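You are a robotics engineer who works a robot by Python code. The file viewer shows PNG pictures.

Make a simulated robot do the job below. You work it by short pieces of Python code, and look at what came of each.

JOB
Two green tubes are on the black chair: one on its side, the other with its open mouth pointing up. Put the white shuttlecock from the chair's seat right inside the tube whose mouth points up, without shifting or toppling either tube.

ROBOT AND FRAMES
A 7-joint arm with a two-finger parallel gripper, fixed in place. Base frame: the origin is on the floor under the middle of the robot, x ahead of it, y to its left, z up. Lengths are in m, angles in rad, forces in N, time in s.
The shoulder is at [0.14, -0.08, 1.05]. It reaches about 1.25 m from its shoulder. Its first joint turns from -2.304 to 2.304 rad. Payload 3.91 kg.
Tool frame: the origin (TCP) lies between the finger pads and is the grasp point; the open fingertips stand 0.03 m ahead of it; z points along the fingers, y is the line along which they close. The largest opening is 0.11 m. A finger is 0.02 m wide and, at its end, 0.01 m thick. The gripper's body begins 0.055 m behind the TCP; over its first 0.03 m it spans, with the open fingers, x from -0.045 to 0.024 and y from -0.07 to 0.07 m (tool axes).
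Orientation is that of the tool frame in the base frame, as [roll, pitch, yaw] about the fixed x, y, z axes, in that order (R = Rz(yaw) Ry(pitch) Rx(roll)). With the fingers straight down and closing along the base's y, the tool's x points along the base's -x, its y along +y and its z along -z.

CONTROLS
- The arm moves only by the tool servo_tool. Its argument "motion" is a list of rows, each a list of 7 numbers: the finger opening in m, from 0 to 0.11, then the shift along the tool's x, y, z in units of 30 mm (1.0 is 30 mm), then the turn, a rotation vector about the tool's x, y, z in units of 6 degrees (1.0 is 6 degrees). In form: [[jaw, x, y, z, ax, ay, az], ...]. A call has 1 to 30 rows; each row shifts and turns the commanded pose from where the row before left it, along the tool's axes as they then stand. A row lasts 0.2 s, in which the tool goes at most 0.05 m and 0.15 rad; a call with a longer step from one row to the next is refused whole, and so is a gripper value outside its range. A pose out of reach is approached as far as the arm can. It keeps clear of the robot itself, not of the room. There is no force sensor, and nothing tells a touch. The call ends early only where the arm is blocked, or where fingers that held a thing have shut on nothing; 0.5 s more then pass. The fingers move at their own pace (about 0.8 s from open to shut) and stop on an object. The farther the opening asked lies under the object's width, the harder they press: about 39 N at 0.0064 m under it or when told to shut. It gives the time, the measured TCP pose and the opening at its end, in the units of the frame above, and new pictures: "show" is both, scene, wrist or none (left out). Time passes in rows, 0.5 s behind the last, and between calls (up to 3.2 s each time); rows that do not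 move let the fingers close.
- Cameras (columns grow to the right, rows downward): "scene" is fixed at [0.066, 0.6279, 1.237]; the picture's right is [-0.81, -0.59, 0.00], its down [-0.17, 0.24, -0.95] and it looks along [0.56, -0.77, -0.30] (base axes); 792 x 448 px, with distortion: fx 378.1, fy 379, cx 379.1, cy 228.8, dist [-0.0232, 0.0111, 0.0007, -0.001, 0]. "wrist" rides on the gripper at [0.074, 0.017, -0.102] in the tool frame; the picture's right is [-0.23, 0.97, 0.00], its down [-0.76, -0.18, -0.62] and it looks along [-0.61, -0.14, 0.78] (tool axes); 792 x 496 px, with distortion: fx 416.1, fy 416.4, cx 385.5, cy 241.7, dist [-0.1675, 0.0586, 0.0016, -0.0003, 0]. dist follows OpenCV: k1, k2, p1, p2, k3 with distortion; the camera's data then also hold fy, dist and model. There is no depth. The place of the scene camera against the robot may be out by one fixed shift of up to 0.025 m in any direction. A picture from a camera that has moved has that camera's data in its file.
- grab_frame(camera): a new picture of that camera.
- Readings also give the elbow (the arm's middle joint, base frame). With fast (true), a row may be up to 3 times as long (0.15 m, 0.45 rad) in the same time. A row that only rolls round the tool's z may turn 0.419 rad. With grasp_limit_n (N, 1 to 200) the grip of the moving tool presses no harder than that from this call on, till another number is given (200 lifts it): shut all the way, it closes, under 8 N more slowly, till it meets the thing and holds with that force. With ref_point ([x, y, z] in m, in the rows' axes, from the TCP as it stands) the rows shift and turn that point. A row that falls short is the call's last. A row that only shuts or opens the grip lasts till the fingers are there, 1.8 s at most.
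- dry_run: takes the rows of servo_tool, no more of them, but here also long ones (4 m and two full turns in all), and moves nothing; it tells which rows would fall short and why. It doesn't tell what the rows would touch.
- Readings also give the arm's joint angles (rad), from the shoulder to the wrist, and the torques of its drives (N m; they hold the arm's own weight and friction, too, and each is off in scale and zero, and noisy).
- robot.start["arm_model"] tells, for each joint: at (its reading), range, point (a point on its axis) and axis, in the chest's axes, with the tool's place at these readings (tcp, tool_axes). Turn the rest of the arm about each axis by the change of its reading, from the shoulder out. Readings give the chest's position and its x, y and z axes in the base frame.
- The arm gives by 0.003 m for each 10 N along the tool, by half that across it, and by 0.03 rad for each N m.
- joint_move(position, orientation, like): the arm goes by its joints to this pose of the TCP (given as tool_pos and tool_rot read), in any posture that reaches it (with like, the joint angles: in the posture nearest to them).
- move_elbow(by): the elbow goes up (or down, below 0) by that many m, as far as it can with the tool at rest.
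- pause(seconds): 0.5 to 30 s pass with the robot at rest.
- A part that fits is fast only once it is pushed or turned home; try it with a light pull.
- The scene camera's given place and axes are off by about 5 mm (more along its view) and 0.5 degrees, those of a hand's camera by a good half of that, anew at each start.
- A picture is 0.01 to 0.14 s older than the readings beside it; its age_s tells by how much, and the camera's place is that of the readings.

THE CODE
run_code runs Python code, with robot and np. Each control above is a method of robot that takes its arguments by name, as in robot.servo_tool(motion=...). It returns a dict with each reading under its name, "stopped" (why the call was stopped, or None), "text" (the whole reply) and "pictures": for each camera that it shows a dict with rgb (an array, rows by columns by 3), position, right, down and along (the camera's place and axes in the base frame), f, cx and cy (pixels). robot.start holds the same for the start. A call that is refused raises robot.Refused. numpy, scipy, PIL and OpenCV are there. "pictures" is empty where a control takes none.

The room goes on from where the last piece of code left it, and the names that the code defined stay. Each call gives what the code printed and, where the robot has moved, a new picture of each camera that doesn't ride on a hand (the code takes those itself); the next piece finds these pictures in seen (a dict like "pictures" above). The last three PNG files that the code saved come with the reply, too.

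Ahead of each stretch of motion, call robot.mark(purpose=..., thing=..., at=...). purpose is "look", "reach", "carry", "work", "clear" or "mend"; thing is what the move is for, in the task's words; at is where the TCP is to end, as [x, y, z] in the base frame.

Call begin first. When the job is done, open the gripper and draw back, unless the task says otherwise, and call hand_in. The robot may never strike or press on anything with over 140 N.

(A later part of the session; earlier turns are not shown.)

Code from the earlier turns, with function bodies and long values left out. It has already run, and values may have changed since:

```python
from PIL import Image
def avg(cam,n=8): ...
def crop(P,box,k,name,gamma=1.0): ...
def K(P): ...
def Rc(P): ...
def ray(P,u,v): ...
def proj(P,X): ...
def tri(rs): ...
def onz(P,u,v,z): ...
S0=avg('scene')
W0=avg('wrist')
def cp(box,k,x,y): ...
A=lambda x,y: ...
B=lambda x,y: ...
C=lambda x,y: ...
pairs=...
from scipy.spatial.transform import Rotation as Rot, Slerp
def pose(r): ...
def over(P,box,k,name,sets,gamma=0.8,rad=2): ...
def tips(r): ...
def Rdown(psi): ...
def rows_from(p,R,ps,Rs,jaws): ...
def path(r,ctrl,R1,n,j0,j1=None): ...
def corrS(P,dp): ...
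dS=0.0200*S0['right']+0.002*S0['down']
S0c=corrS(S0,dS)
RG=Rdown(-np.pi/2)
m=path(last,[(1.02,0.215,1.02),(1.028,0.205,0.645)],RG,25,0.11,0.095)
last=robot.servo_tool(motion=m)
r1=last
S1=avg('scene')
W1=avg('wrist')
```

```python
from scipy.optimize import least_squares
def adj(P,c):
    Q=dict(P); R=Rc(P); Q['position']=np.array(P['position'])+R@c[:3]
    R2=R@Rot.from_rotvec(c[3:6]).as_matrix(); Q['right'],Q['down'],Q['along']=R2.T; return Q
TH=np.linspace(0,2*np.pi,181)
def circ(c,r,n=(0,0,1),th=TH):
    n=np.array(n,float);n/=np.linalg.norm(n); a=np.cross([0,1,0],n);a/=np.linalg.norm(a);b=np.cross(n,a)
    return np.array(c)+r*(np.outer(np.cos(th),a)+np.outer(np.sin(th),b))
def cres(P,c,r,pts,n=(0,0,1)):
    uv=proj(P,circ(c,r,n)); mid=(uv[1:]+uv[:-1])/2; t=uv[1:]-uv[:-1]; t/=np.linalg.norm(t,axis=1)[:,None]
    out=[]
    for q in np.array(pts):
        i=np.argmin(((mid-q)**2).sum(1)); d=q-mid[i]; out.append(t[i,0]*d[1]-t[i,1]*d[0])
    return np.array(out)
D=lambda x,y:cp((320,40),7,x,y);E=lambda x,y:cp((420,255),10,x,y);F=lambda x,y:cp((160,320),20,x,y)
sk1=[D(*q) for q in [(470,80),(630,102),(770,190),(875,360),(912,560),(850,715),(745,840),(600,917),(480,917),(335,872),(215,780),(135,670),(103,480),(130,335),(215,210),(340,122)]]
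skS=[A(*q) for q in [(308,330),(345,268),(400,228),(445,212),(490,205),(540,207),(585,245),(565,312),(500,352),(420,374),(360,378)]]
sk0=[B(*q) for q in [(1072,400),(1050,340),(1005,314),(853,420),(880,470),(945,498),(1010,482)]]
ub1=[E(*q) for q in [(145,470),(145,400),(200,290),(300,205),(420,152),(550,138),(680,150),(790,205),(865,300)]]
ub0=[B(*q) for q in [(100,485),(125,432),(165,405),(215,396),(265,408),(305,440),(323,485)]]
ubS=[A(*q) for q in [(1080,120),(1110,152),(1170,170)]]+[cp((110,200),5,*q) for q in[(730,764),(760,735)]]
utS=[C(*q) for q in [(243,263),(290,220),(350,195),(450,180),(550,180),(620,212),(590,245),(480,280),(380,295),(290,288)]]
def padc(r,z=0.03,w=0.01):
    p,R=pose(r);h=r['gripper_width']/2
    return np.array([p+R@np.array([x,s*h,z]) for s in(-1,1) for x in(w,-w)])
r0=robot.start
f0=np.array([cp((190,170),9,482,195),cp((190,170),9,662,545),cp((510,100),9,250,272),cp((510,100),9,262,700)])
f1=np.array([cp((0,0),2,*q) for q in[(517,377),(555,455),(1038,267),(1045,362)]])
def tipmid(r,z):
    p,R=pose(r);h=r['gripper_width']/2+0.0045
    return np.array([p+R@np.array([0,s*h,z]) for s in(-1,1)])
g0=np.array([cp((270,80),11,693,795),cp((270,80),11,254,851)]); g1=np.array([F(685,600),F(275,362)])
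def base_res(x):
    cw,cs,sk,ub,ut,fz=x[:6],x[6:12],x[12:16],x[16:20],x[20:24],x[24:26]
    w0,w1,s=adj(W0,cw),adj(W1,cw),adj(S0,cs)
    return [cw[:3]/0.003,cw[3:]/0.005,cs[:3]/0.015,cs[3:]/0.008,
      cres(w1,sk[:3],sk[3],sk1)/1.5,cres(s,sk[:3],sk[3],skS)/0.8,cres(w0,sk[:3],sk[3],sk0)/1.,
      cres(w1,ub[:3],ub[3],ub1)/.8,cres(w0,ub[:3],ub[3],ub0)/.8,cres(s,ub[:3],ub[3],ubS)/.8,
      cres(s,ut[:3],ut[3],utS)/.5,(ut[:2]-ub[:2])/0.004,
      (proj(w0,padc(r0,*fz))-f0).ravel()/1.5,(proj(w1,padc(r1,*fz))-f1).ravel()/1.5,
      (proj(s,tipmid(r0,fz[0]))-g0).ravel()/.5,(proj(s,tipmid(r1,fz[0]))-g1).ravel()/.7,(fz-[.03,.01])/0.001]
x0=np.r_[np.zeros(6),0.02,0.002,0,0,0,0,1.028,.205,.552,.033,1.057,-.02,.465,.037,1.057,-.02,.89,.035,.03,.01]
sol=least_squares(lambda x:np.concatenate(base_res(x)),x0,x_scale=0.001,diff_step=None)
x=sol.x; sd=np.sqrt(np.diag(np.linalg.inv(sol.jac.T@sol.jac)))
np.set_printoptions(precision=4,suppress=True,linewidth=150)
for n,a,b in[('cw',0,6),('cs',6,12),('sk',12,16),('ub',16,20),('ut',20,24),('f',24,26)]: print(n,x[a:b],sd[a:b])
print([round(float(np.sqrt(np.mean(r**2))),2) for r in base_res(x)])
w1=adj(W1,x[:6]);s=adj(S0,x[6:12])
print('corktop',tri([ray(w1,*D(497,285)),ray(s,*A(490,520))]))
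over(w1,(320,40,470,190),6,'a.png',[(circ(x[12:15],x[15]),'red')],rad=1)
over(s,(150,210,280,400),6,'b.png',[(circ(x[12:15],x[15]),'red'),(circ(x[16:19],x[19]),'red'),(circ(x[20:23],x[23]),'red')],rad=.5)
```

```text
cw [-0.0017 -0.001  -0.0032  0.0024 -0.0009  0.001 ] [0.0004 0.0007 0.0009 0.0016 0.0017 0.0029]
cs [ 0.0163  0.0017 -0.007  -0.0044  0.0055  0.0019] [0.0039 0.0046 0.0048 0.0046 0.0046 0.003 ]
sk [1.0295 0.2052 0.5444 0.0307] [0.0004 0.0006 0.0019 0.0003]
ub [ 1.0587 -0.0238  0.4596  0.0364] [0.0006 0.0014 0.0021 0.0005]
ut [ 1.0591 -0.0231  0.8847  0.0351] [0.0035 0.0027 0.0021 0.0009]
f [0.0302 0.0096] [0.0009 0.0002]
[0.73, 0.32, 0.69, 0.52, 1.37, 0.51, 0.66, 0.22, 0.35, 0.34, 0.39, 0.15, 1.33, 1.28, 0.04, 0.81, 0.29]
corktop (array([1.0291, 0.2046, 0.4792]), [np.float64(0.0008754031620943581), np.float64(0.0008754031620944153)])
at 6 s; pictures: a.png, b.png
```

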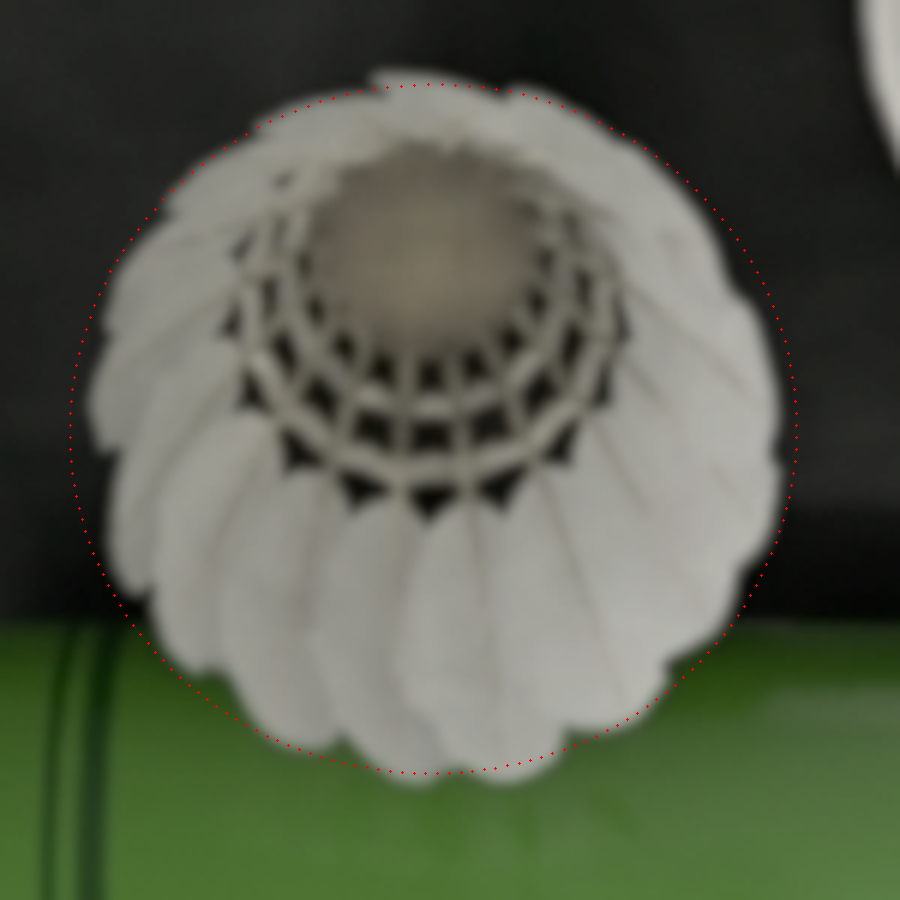

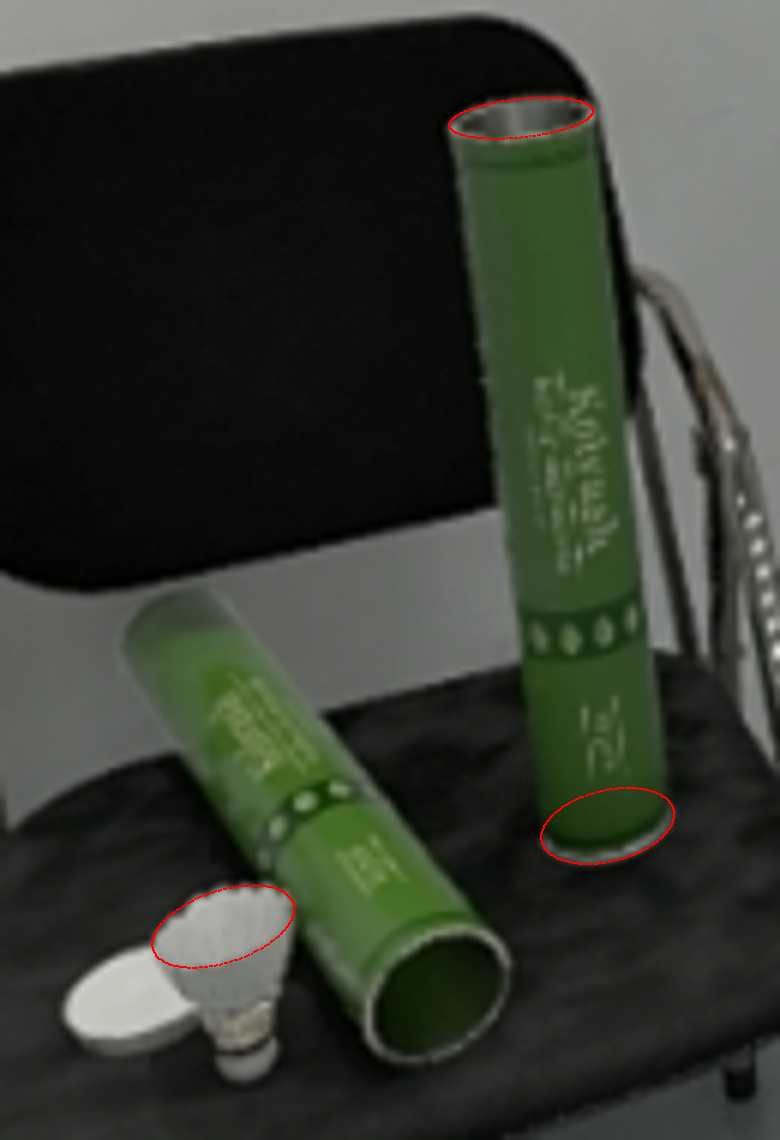

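```python
xb=x.copy()
robot.mark(purpose='reach',thing='white shuttlecock',at=[1.0295,0.2052,0.557])
m=path(last,[(1.0295,0.2052,0.557)],RG,7,0.095,0.08)
last=robot.servo_tool(motion=m); print(last['text'],last['stopped'])
r2=last
S2=avg('scene');W2=avg('wrist')
w2=adj(W2,x[:6]);s2=adj(S2,x[6:12])
over(w2,(220,60,580,320),4,'a.png',[(circ(x[12:15],x[15]),'red'),(padc(last,*x[24:26]),'yellow')],rad=1.5)
over(s2,(150,320,240,400),12,'b.png',[(padc(last,*x[24:26]),'yellow')])
```

```text
time_s: 7.4
tool_pos: [1.0293, 0.2062, 0.5568]
tool_rot: [3.139, -0.006, 1.57]
gripper_width: 0.0805
joint angles: [-0.408, 1.45, -0.229, 0.899, 0.319, 0.817, 1.73]
joint torques: [0.69, -65.25, -3.31, -11.02, 0.18, -0.1, 0.05]
elbow: [0.6386, 0.125, 1.0731]
joints allow a turn about the tool's z of: [1.396, -5.236]
chest position: [0.1393, 0.0007, 1.0507]
chest axes: [[1.0, 0.0, -0.0001], [0.0, 1.0, 0.0], [0.0001, 0.0, 1.0]] None
at 7 s; pictures: scene, a.png, b.png
```

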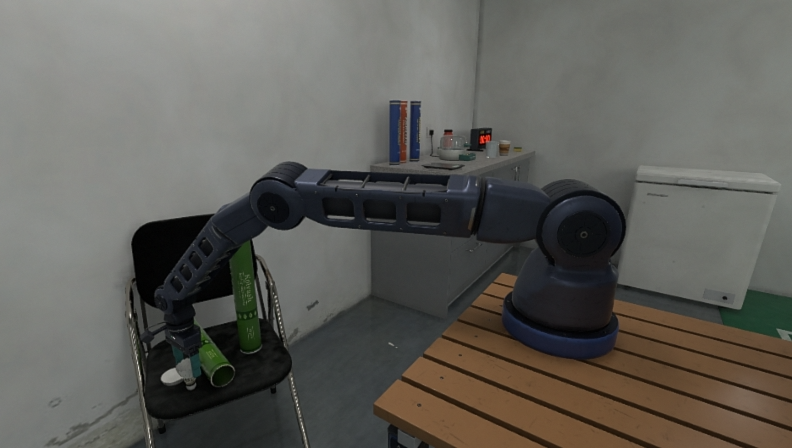

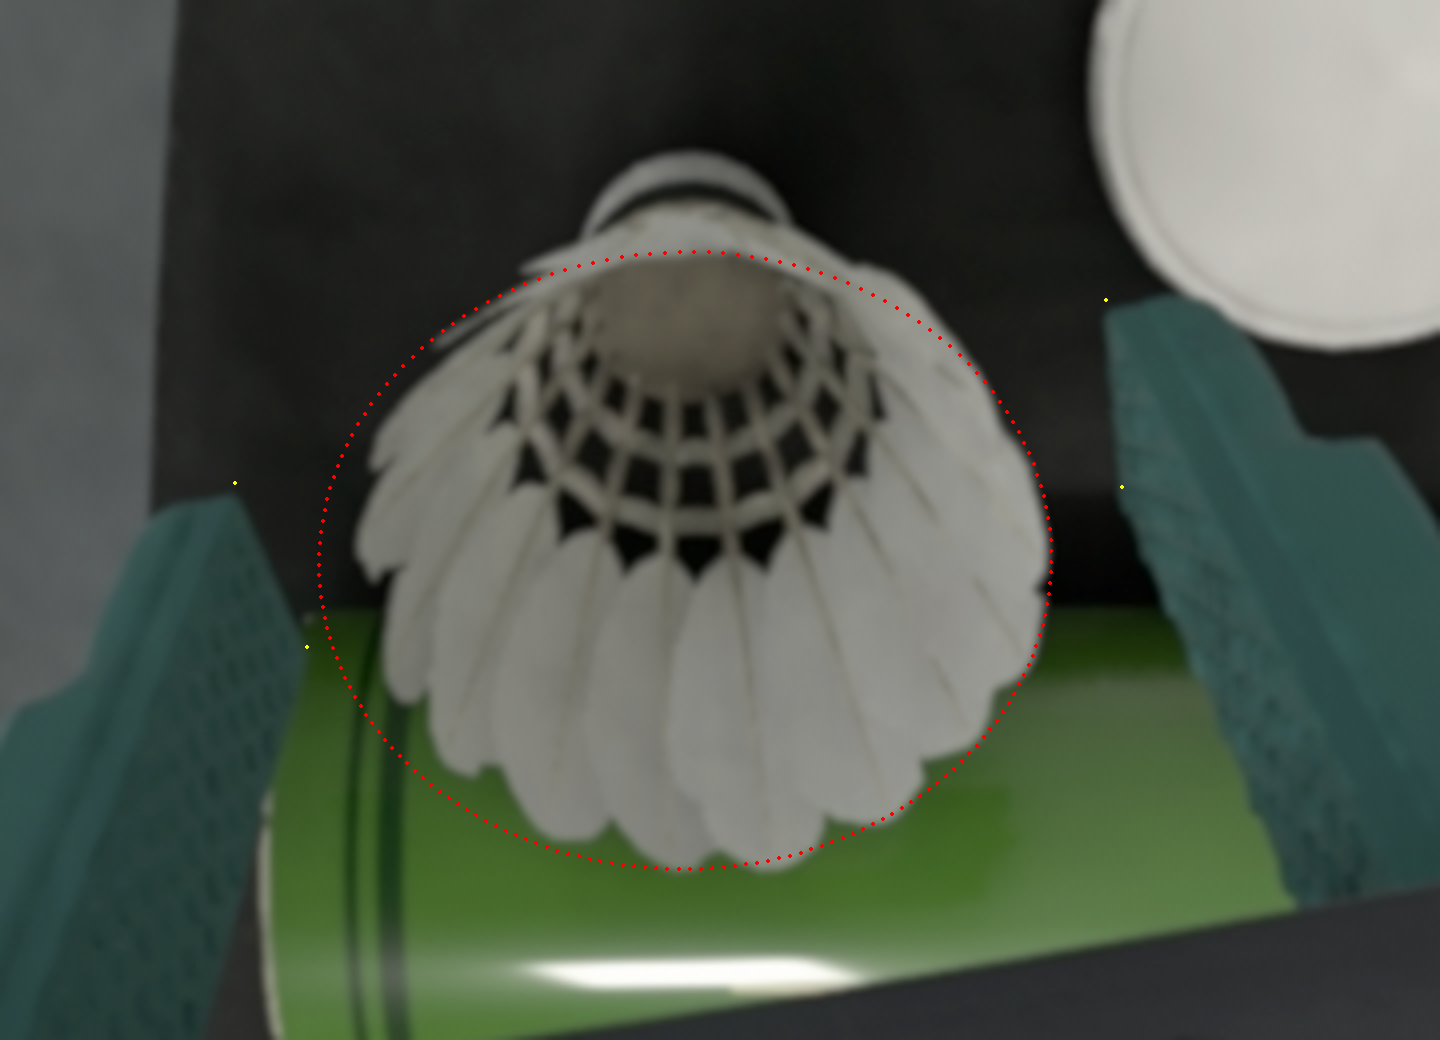

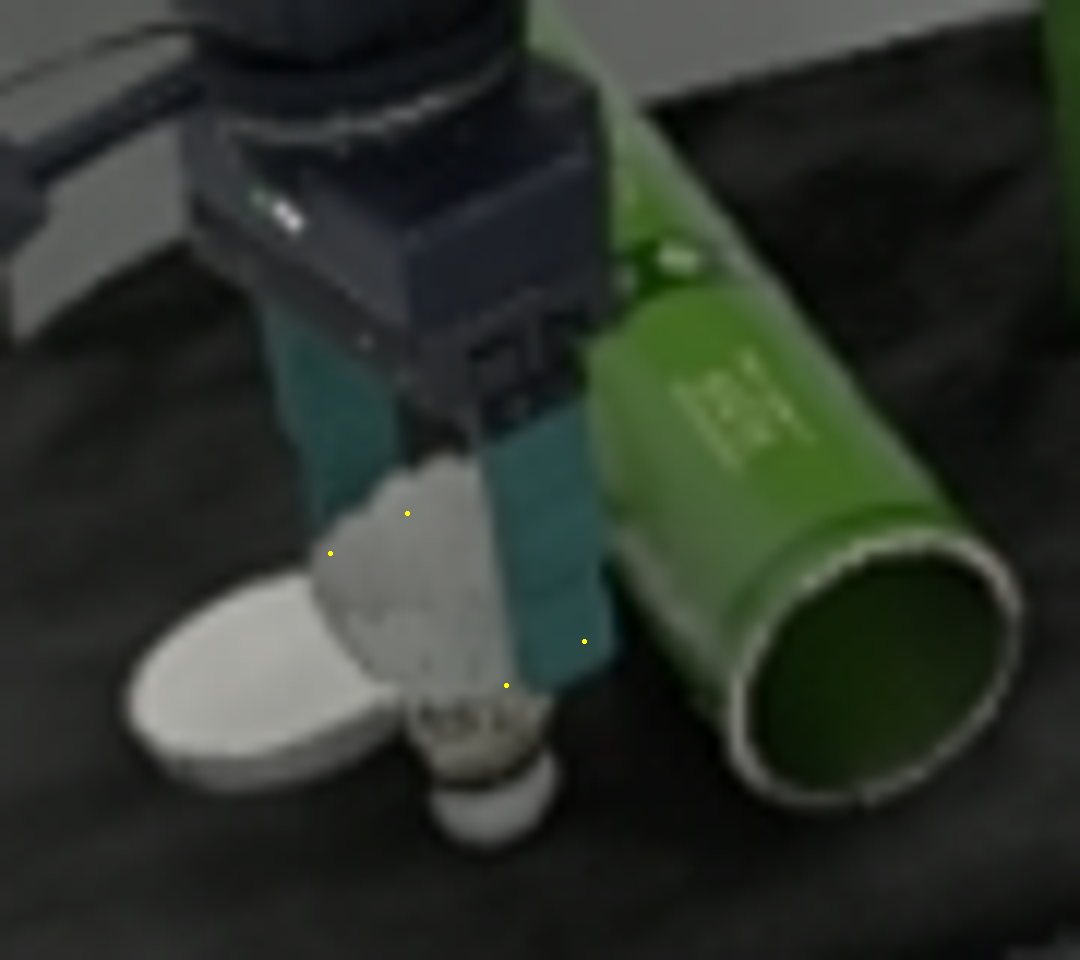

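```python
robot.mark(purpose='reach',thing='white shuttlecock',at=[1.0303,0.2057,0.557])
m=[[0.07,-0.0003/.03,0.001/.03,0,0,0,0],[0.045,0,0,0,0,0,0]]
last=robot.servo_tool(motion=m,grasp_limit_n=4); print(last['text'],last['stopped'])
r3=last
S3=avg('scene');W3=avg('wrist')
w3=adj(W3,x[:6]);s3=adj(S3,x[6:12])
over(w3,(220,60,580,320),4,'a.png',[(circ(x[12:15],x[15]),'red'),(padc(last,*x[24:26]),'yellow')],rad=1.5)
over(s3,(150,320,240,400),12,'b.png',[(padc(last,*x[24:26]),'yellow')])
```

```text
time_s: 9.0
tool_pos: [1.0295, 0.2042, 0.5563]
tool_rot: [3.137, -0.001, 1.571]
gripper_width: 0.0627
joint angles: [-0.41, 1.452, -0.232, 0.895, 0.318, 0.817, 1.733]
joint torques: [0.21, -66.13, -3.32, -10.66, -0.02, -0.07, 0.04]
elbow: [0.6414, 0.124, 1.0689]
joints allow a turn about the tool's z of: [1.396, -5.236]
chest position: [0.1393, 0.0007, 1.0507]
chest axes: [[1.0, 0.0, -0.0001], [0.0, 1.0, 0.0], [0.0001, 0.0, 1.0]] None
at 9 s; pictures: scene, a.png, b.png
```

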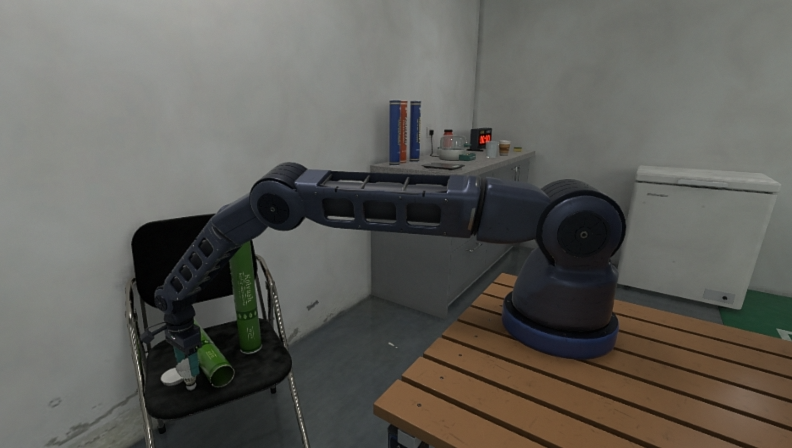

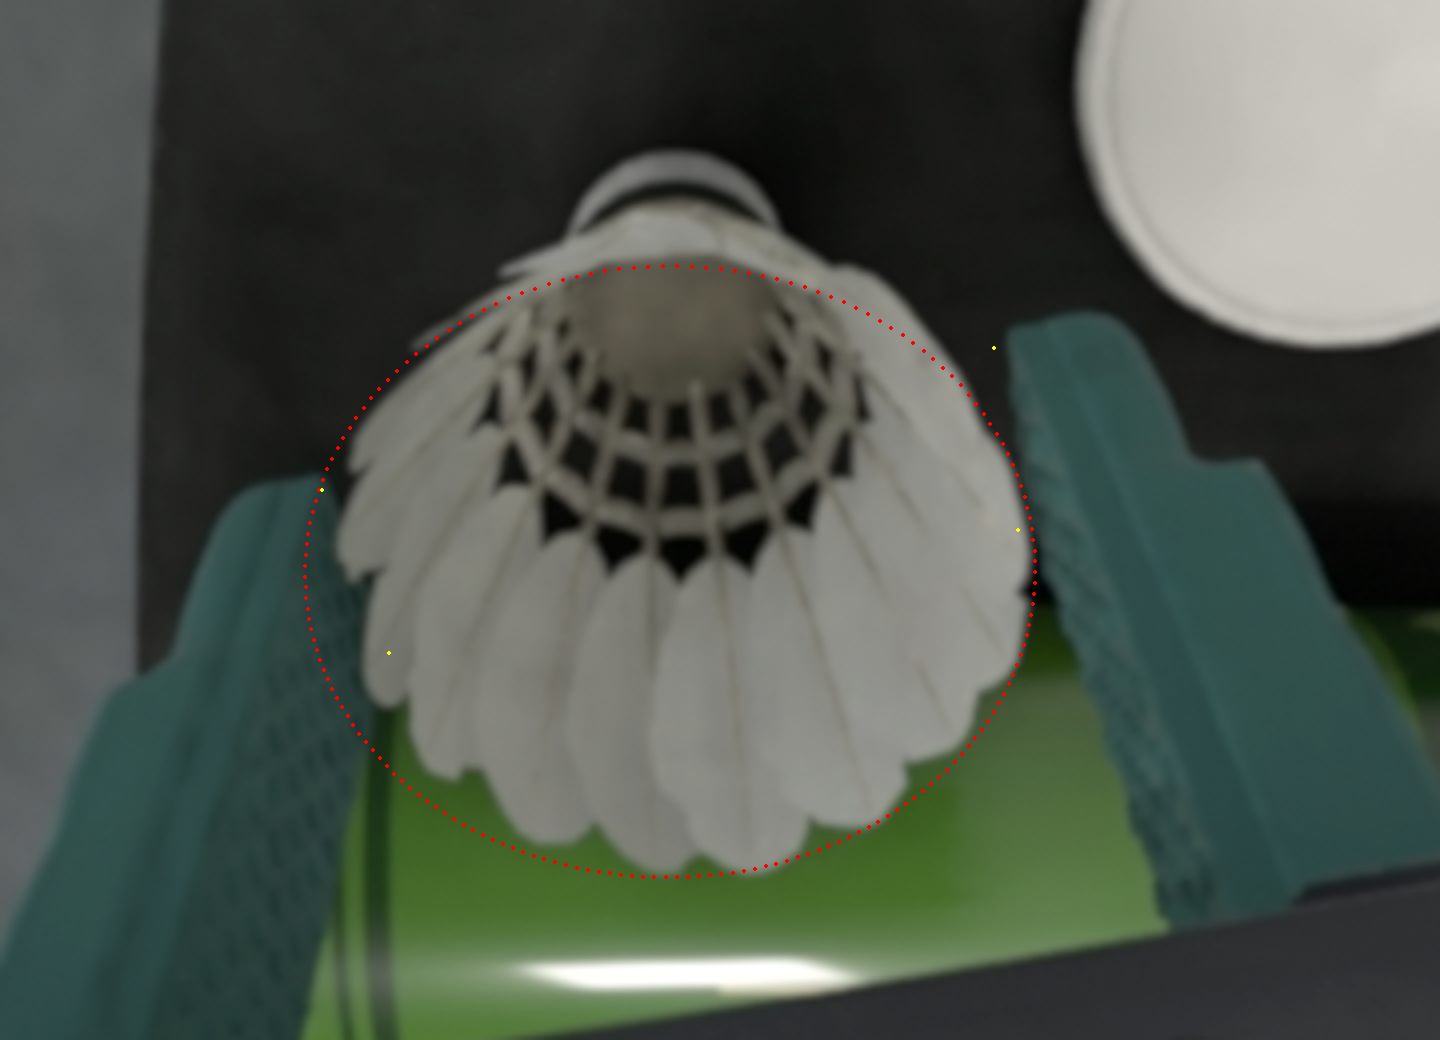

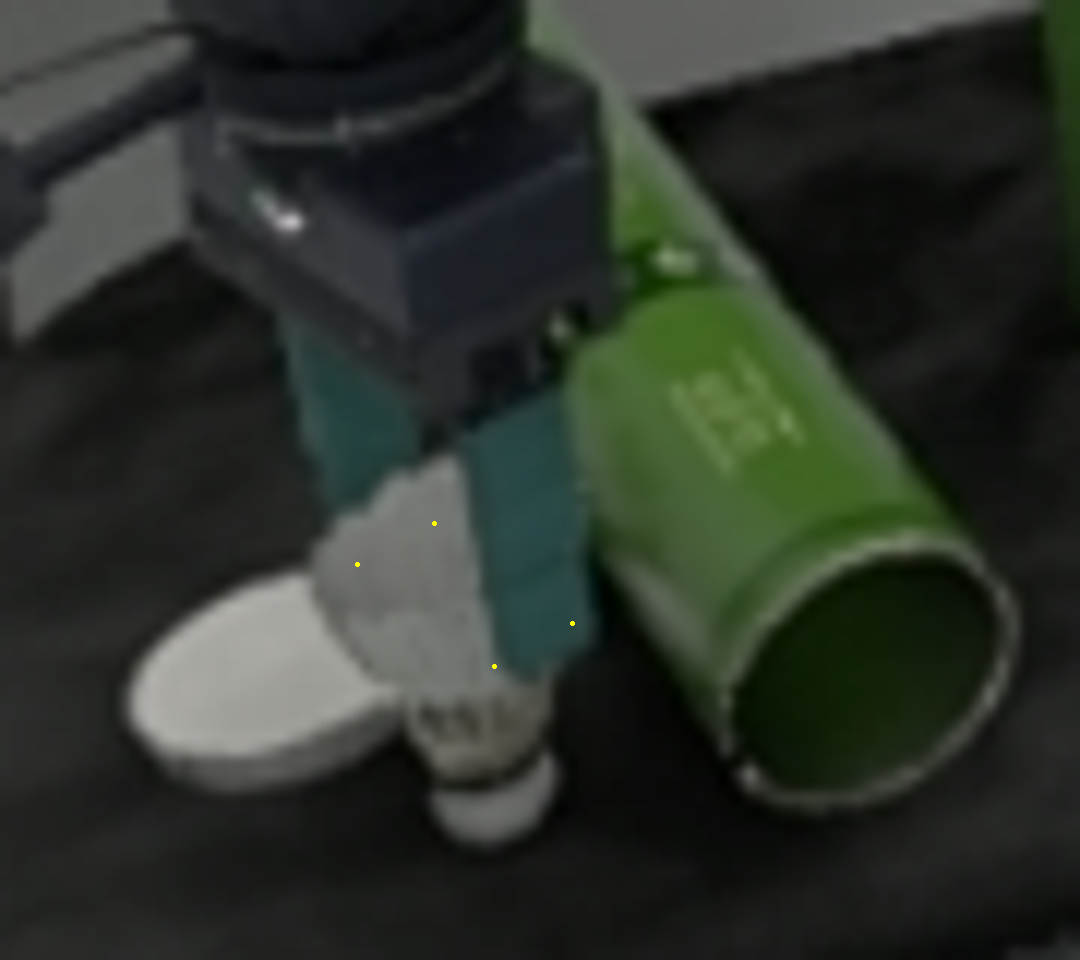

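```python
W4=avg('wrist');w4=adj(W4,x[:6])
print(robot.grab_frame(camera='wrist').keys(), W4['position'],W3['position'])
over(w4,(220,60,580,320),4,'a.png',[(circ(x[12:15],x[15]),'red'),(padc(last,*x[24:26]),'yellow')],rad=1.5)
m=path(last,[(1.03,0.215,0.90),(1.04,0.21,1.06),(1.059,-0.023,1.015)],RG,24,0.045)
print(np.linalg.norm(np.array(m)[:,1:4],axis=1).max()*.03)
p,R=pose(last)
print(p+np.cumsum(np.array(m)[:,1:4]*.03,0)@R.T)
print(robot.dry_run(motion=m)['text'])
```

```text
dict_keys(['stopped', 'text', 'taken', 'pictures']) [1.0473 0.279  0.6586] [1.0473 0.279  0.6586]
0.04143560298669884
[[ 1.0295  0.2044  0.5615]
 [ 1.0295  0.2048  0.5764]
 [ 1.0296  0.2055  0.5996]
 [ 1.0298  0.2063  0.6296]
 [ 1.03    0.2069  0.665 ]
 [ 1.0304  0.2073  0.7039]
 [ 1.0309  0.207   0.7448]
 [ 1.0317  0.2057  0.7862]
 [ 1.0327  0.203   0.8267]
 [ 1.0339  0.1983  0.865 ]
 [ 1.0353  0.1915  0.9002]
 [ 1.037   0.182   0.9314]
 [ 1.0389  0.1696  0.9581]
 [ 1.041   0.1543  0.9799]
 [ 1.0432  0.1363  0.9968]
 [ 1.0455  0.1158  1.009 ]
 [ 1.0479  0.0935  1.0169]
 [ 1.0502  0.0702  1.0211]
 [ 1.0524  0.0469  1.0224]
 [ 1.0544  0.025   1.0216]
 [ 1.0561  0.0057  1.0196]
 [ 1.0574 -0.0096  1.0173]
 [ 1.0582 -0.0196  1.0156]
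 [ 1.0585 -0.0231  1.0149]]
every row is in reach
at 9 s; pictures: scene, a.png
```

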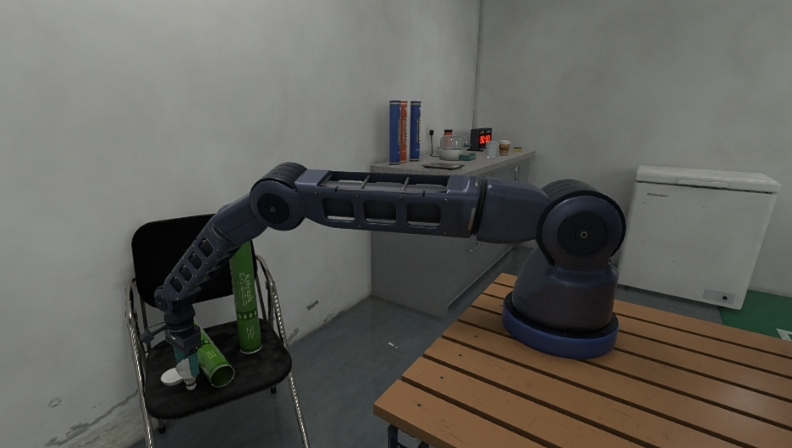

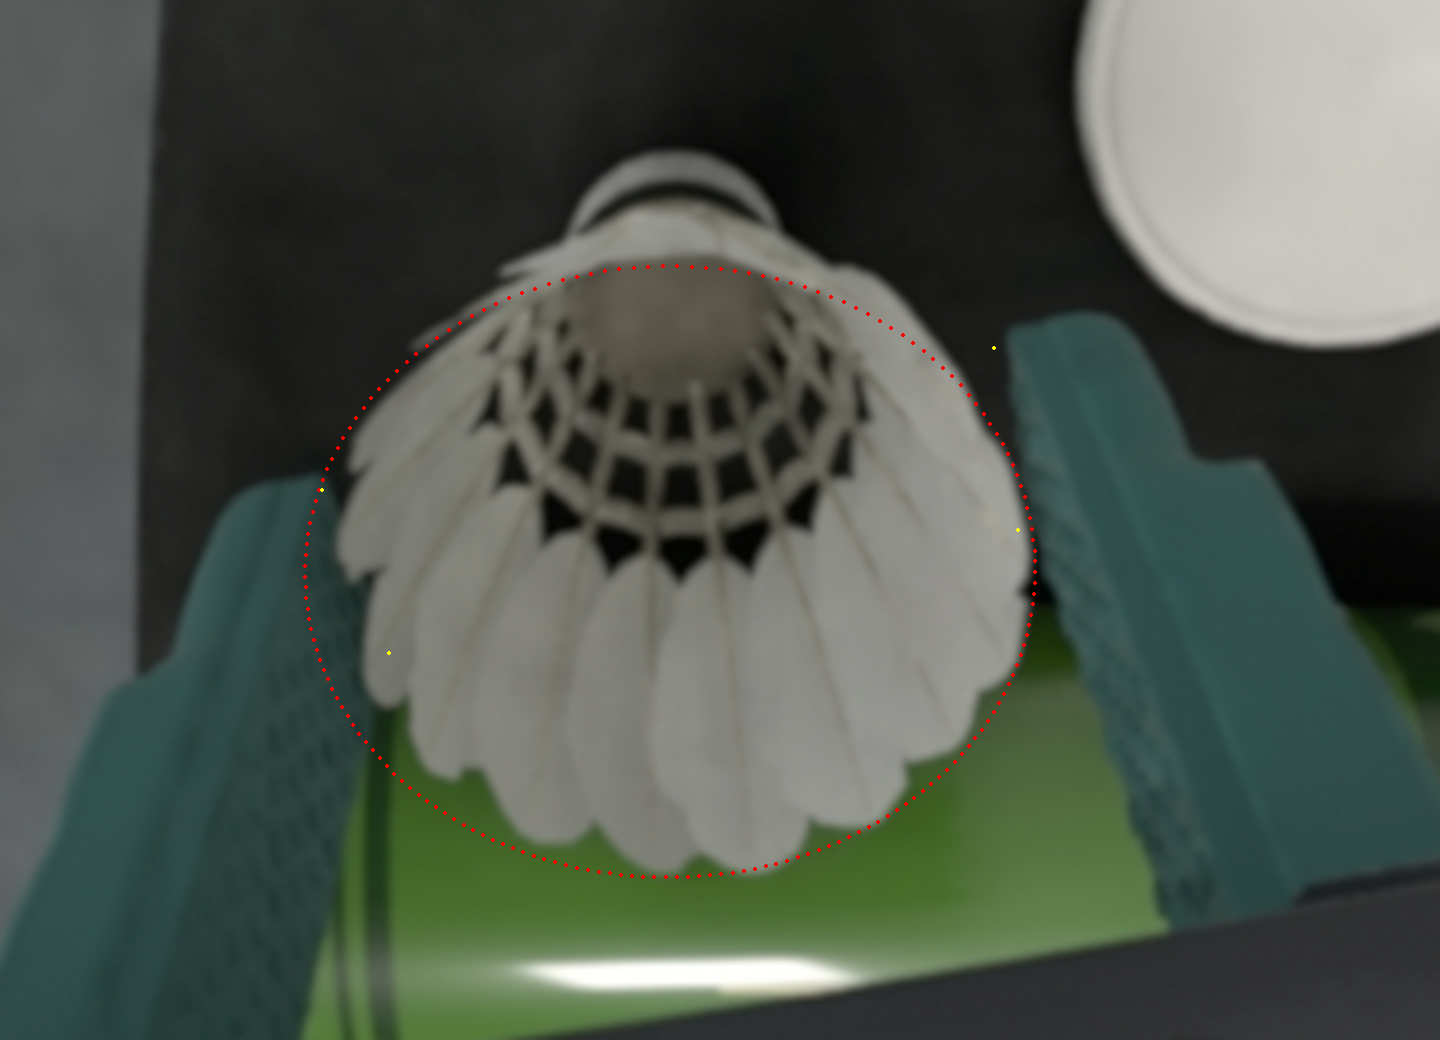

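```python
robot.mark(purpose='carry',thing='white shuttlecock',at=[1.059,-0.023,1.008])
m=path(last,[(1.03,0.215,0.90),(1.04,0.21,1.07),(1.059,-0.023,1.008)],RG,24,0.045)
last=robot.servo_tool(motion=m); print(last['text'],last['stopped'])
r5=last
S5=avg('scene');W5=avg('wrist')
w5=adj(W5,x[:6]);s5=adj(S5,x[6:12])
over(w5,(220,0,580,300),4,'a.png',[(circ(x[20:23],x[23]),'red'),(padc(last,*x[24:26]),'yellow')],rad=1)
over(s5,(190,150,280,250),11,'b.png',[(padc(last,*x[24:26]),'yellow')])
```

```text
time_s: 14.1
tool_pos: [1.0616, -0.0225, 1.0083]
tool_rot: [-3.141, 0.003, 1.571]
gripper_width: 0.0627
joint angles: [-0.216, 0.895, -0.305, 1.082, 0.253, 1.197, 1.497]
joint torques: [0.6, -58.4, -3.71, -13.88, 0.03, 0.05, 0.05]
elbow: [0.5823, 0.002, 1.3548]
joints allow a turn about the tool's z of: [1.745, -5.061]
chest position: [0.1393, 0.0007, 1.0507]
chest axes: [[1.0, 0.0, -0.0001], [0.0, 1.0, 0.0], [0.0001, 0.0, 1.0]] None
at 14 s; pictures: scene, a.png, b.png
```

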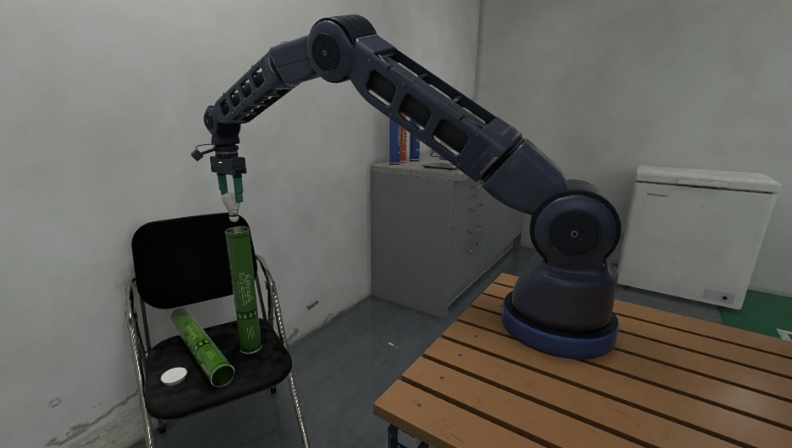

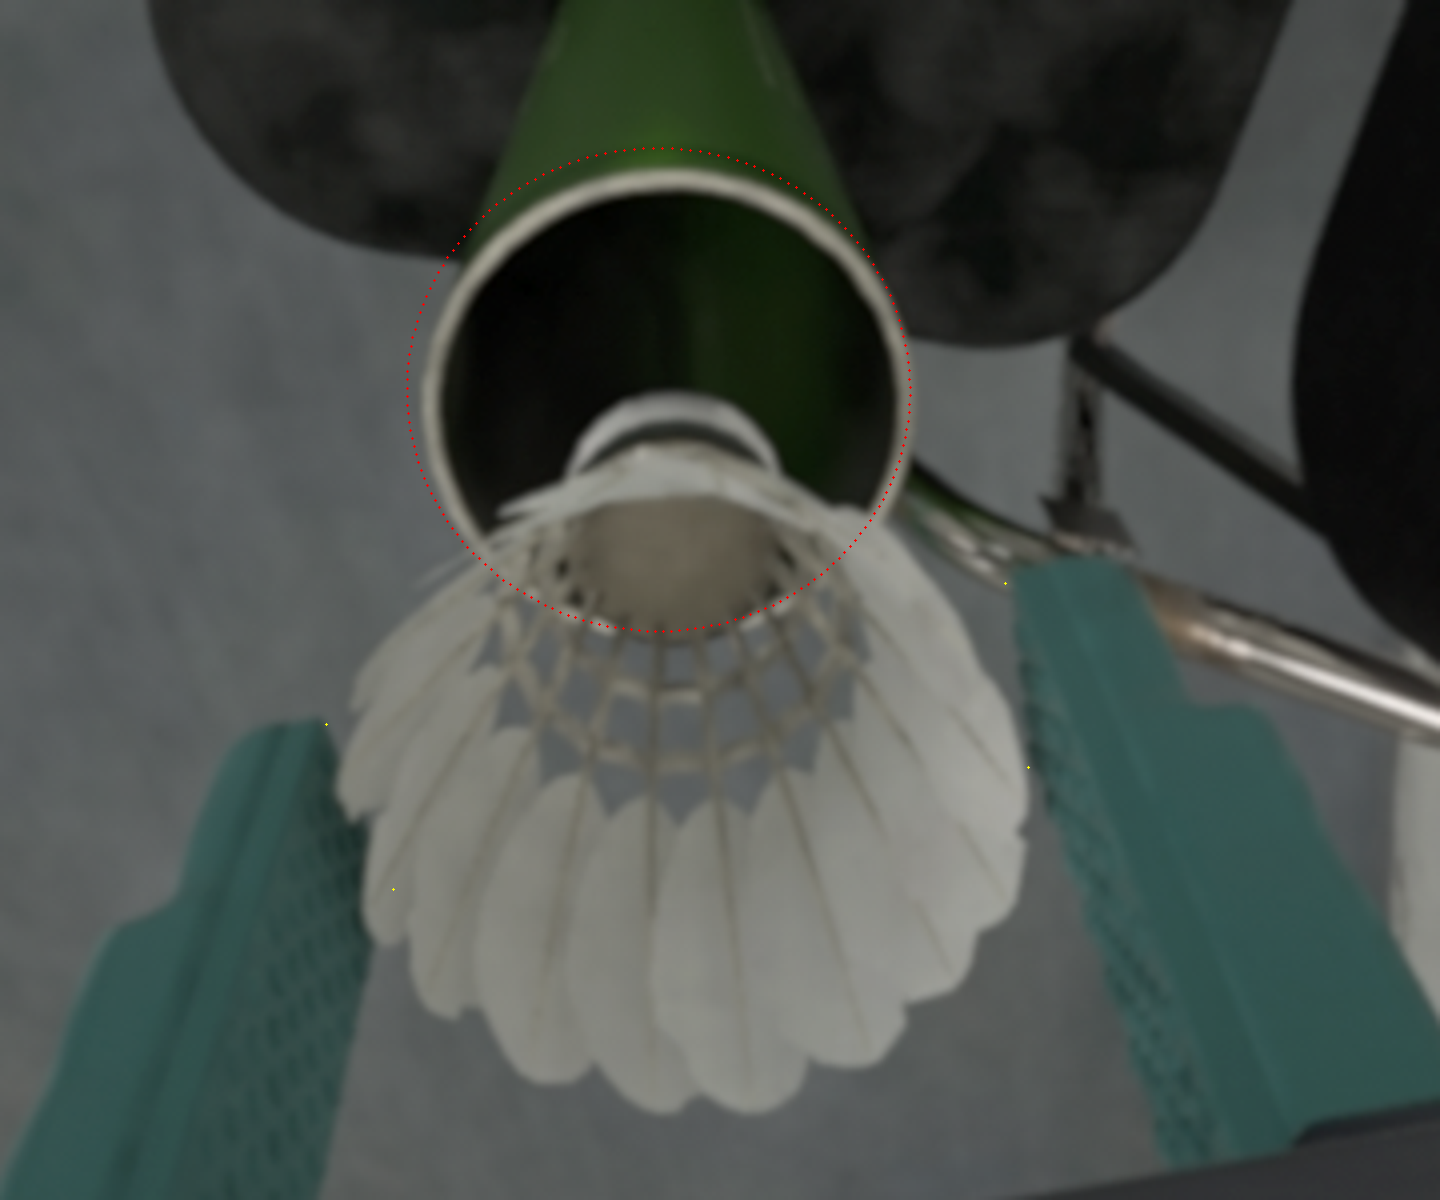

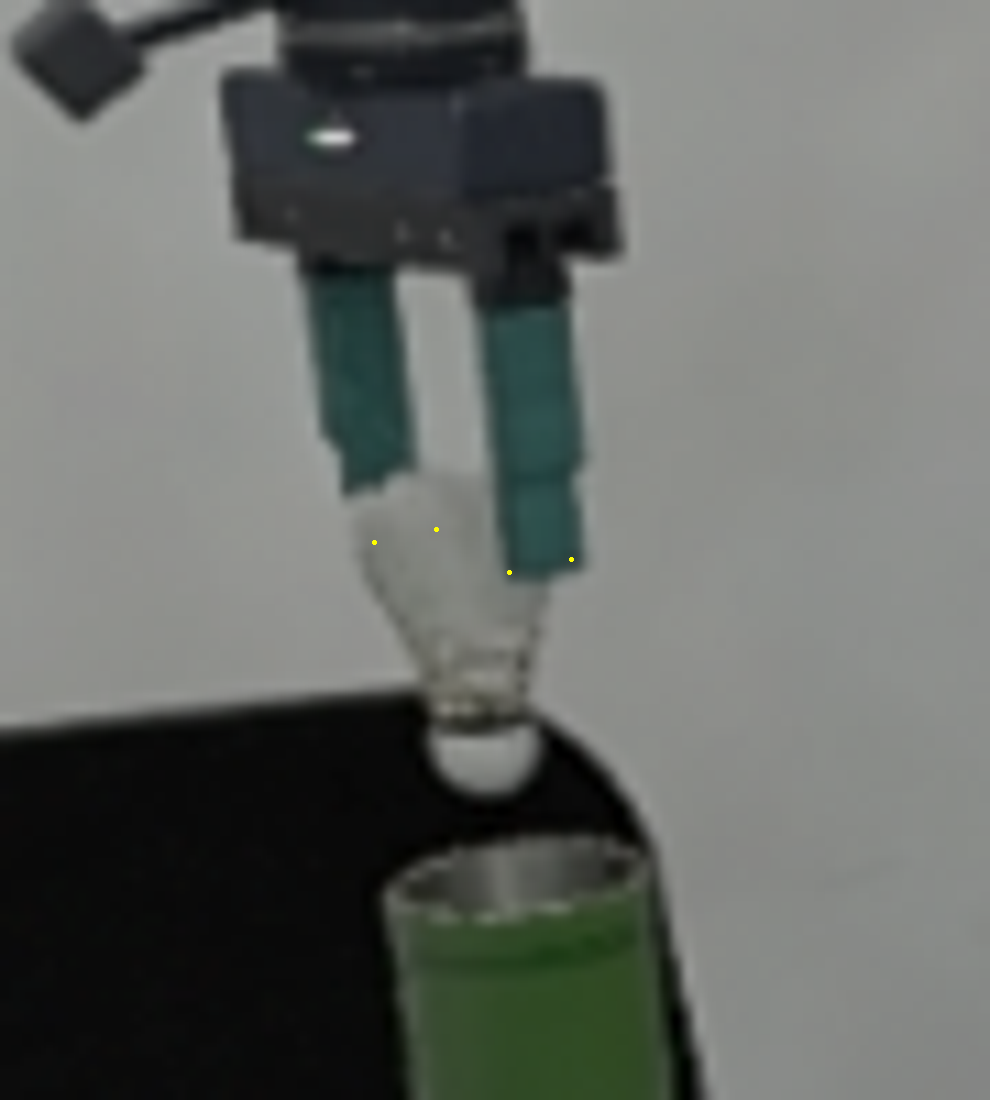

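```python
from scipy.ndimage import map_coordinates
def ridge(P,c,r0,angs,hw=7):
    g=P['rgb'].astype(float).min(2); out=[]
    for a in np.radians(angs):
        rr=np.arange(r0-hw,r0+hw,.1); u=c[0]+rr*np.cos(a);v=c[1]-rr*np.sin(a)*0.96
        I=map_coordinates(g,[v,u],order=1); wgt=np.clip(I-0.85*I.max(),0,None); out.append(((u*wgt).sum()/wgt.sum(),(v*wgt).sum()/wgt.sum()))
    return out
G=lambda x,y:cp((220,0),4,x,y);H=lambda x,y:cp((190,150),11,x,y)
ut5=ridge(W5,G(669,408),59,np.arange(-20,205,12))+[G(600,626),G(790,602)]
sk5=[G(*q) for q in [(1028,790),(1005,915),(950,992),(860,1066),(755,1113),(660,1113),(540,1083),(440,1013),(380,940),(338,785),(355,690),(425,580),(520,505),(680,490),(860,510),(965,640)]]
g5=np.array([H(546,573)])
def res2(y):
    x=y[:26]; h=y[26:30]; w5=adj(adj(W5,y[30:36]),x[:6]); s=adj(S0,x[6:12])
    return base_res(x)+[cres(w5,x[20:23],x[23],ut5)/.5,cres(w5,h[:3],h[3],sk5)/3,np.array([(h[3]-x[15])/.0003]),(proj(s,tipmid(r5,x[24])[:1])-g5).ravel()/.5,y[30:33]/.0007,y[33:36]/.002]
sol=least_squares(lambda y:np.concatenate(res2(y)),np.r_[xb,1.061,-.023,.996,.0307,np.zeros(6)],x_scale=0.001)
y=sol.x; sd=np.sqrt(np.diag(np.linalg.inv(sol.jac.T@sol.jac)))
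for n,a,b in[('cw',0,6),('cs',6,12),('sk',12,16),('ub',16,20),('ut',20,24),('f',24,26),('held',26,30),('n',30,36)]: print(n,y[a:b],sd[a:b])
print([round(float(np.sqrt(np.mean(r**2))),2) for r in res2(y)])
x=y[:26]; w5=adj(adj(W5,y[30:36]),x[:6]);s5=adj(S5,x[6:12])
print('corktop',tri([ray(w5,*G(675,555)),ray(s5,*H(481,712))]))
print('tube - held',y[20:23]-y[26:29])
for r,Wp in((r0,W0),(r1,W1),(r2,W2),(r3,W3),(r5,W5)):
    p,R=pose(r); print(R.T@(Wp['position']-p), Rot.from_matrix(R.T@Rc(Wp)).as_rotvec())
over(w5,(300,20,480,180),7,'a.png',[(circ(x[20:23],x[23]),'red'),(circ(x[20:23],x[23]-.0015),'yellow'),(circ(x[20:23],x[23]+.0015),'yellow')],rad=1)
```

```text
cw [-0.0016 -0.001  -0.0033  0.0026 -0.0013  0.001 ] [0.0004 0.0007 0.0009 0.0016 0.0016 0.0028]
cs [ 0.0139  0.0013 -0.0087 -0.0054  0.0087  0.0036] [0.0029 0.0039 0.0041 0.0037 0.0033 0.0024]
sk [1.0295 0.2052 0.5444 0.0307] [0.0004 0.0006 0.0019 0.0003]
ub [ 1.0587 -0.0242  0.4591  0.0364] [0.0006 0.0013 0.002  0.0005]
ut [ 1.06   -0.0254  0.8839  0.0337] [0.0008 0.0009 0.0015 0.0002]
f [0.0302 0.0096] [0.0009 0.0002]
held [ 1.0617 -0.0222  0.993   0.0307] [0.0009 0.0015 0.0023 0.0004]
n [ 0.     -0.0002 -0.0002  0.0005 -0.     -0.    ] [0.0007 0.0006 0.0007 0.0019 0.002  0.002 ]
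[0.74, 0.36, 0.63, 0.78, 1.37, 0.54, 0.66, 0.22, 0.35, 0.35, 0.66, 0.32, 1.34, 1.28, 0.18, 0.72, 0.29, 0.48, 1.12, 0.0, 0.6, 0.24, 0.15]
corktop (array([ 1.0616, -0.0223,  0.933 ]), [np.float64(0.0013242273923720093), np.float64(0.001324227392371732)])
tube - held [-0.0017 -0.0033 -0.1091]
[ 0.0724  0.018  -0.1017] [-0.4784 -0.6026  1.7235]
[ 0.0736  0.0171 -0.1009] [-0.4751 -0.602   1.7226]
[ 0.0722  0.0171 -0.1018] [-0.4781 -0.6011  1.7237]
[ 0.0749  0.0183 -0.1021] [-0.4781 -0.6005  1.725 ]
[ 0.0743  0.0174 -0.101 ] [-0.4789 -0.6018  1.722 ]
at 14 s; pictures: a.png
```

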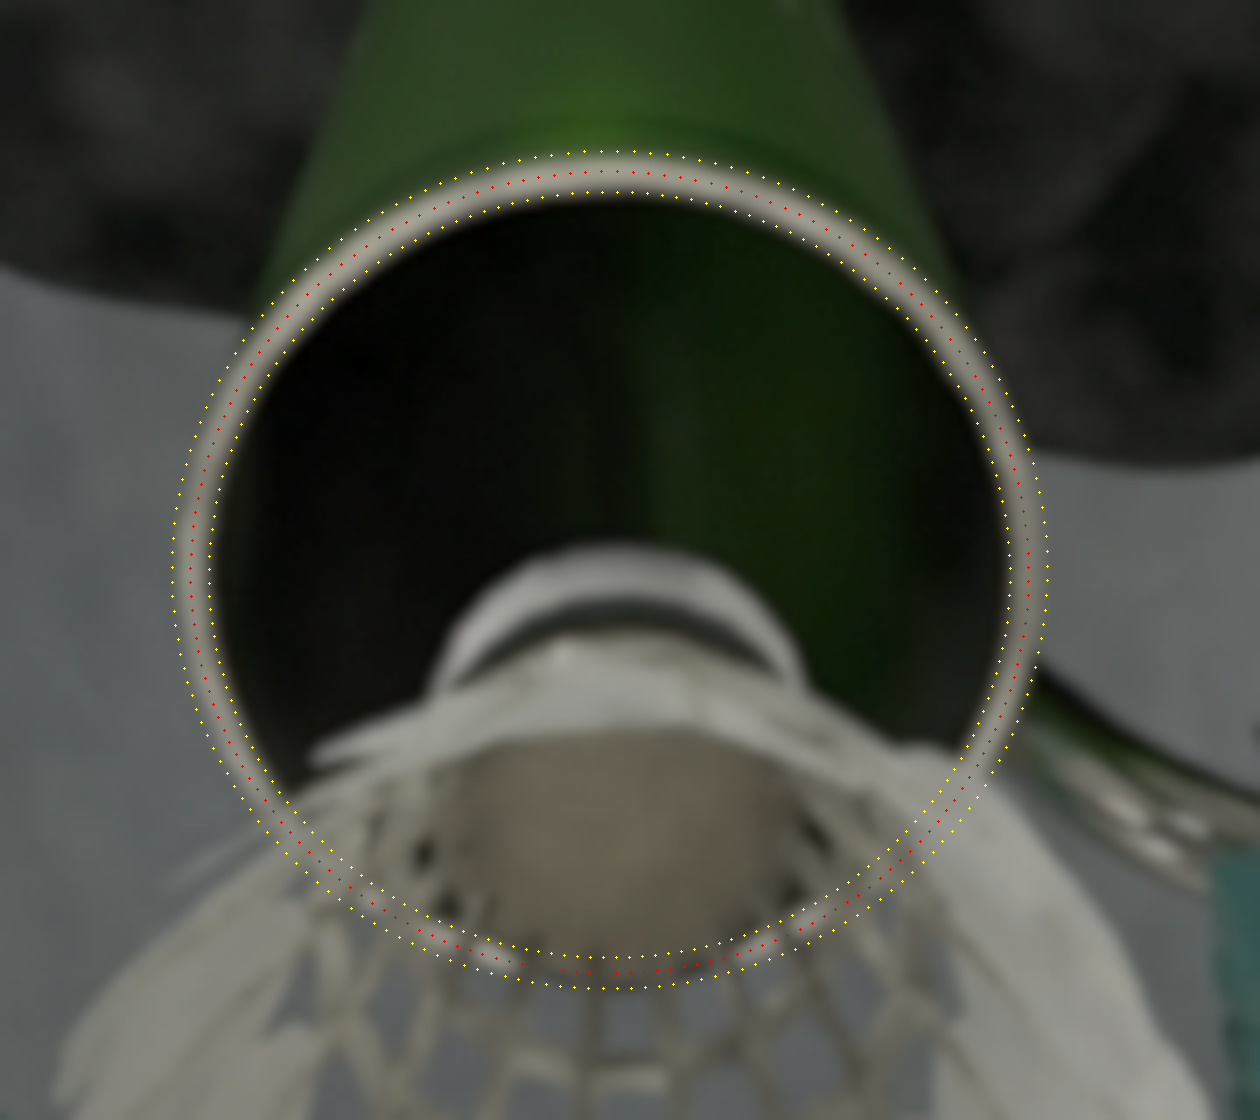

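```python
def rel(d,n,jaw):
    t=np.arange(0,n+1)/n; s=np.diff(t*t*(3-2*t)); v=RG.T@np.array(d)/0.03
    return [[jaw,*(v*k).tolist(),0,0,0] for k in s]
robot.mark(purpose='carry',thing='white shuttlecock',at=[1.060,-0.0255,0.920])
last=robot.servo_tool(motion=rel([-0.0017,-0.003,-0.088],9,0.045)); print(last['text'],last['stopped'])
r6=last
S6=avg('scene');W6=avg('wrist')
w6=adj(W6,x[:6]);s6=adj(S6,x[6:12])
over(w6,(220,60,580,320),4,'a.png',[(circ(x[20:23],x[23]),'red'),(padc(last,*x[24:26]),'yellow')],rad=1)
over(s6,(200,180,270,255),14,'b.png',[(padc(last,*x[24:26]),'yellow'),(circ(x[20:23],x[23]),'red')],rad=1)
```

```text
time_s: 16.4
tool_pos: [1.0586, -0.0246, 0.9207]
tool_rot: [-3.141, 0.005, 1.571]
gripper_width: 0.0627
joint angles: [-0.211, 0.958, -0.291, 1.145, 0.269, 1.073, 1.48]
joint torques: [0.49, -59.42, -3.39, -12.46, 0.1, -0.09, 0.06]
elbow: [0.5979, 0.0043, 1.3262]
joints allow a turn about the tool's z of: [1.745, -5.061]
chest position: [0.1393, 0.0007, 1.0507]
chest axes: [[1.0, 0.0, -0.0001], [0.0, 1.0, 0.0], [0.0001, 0.0, 1.0]] None
at 16 s; pictures: scene, a.png, b.png
```

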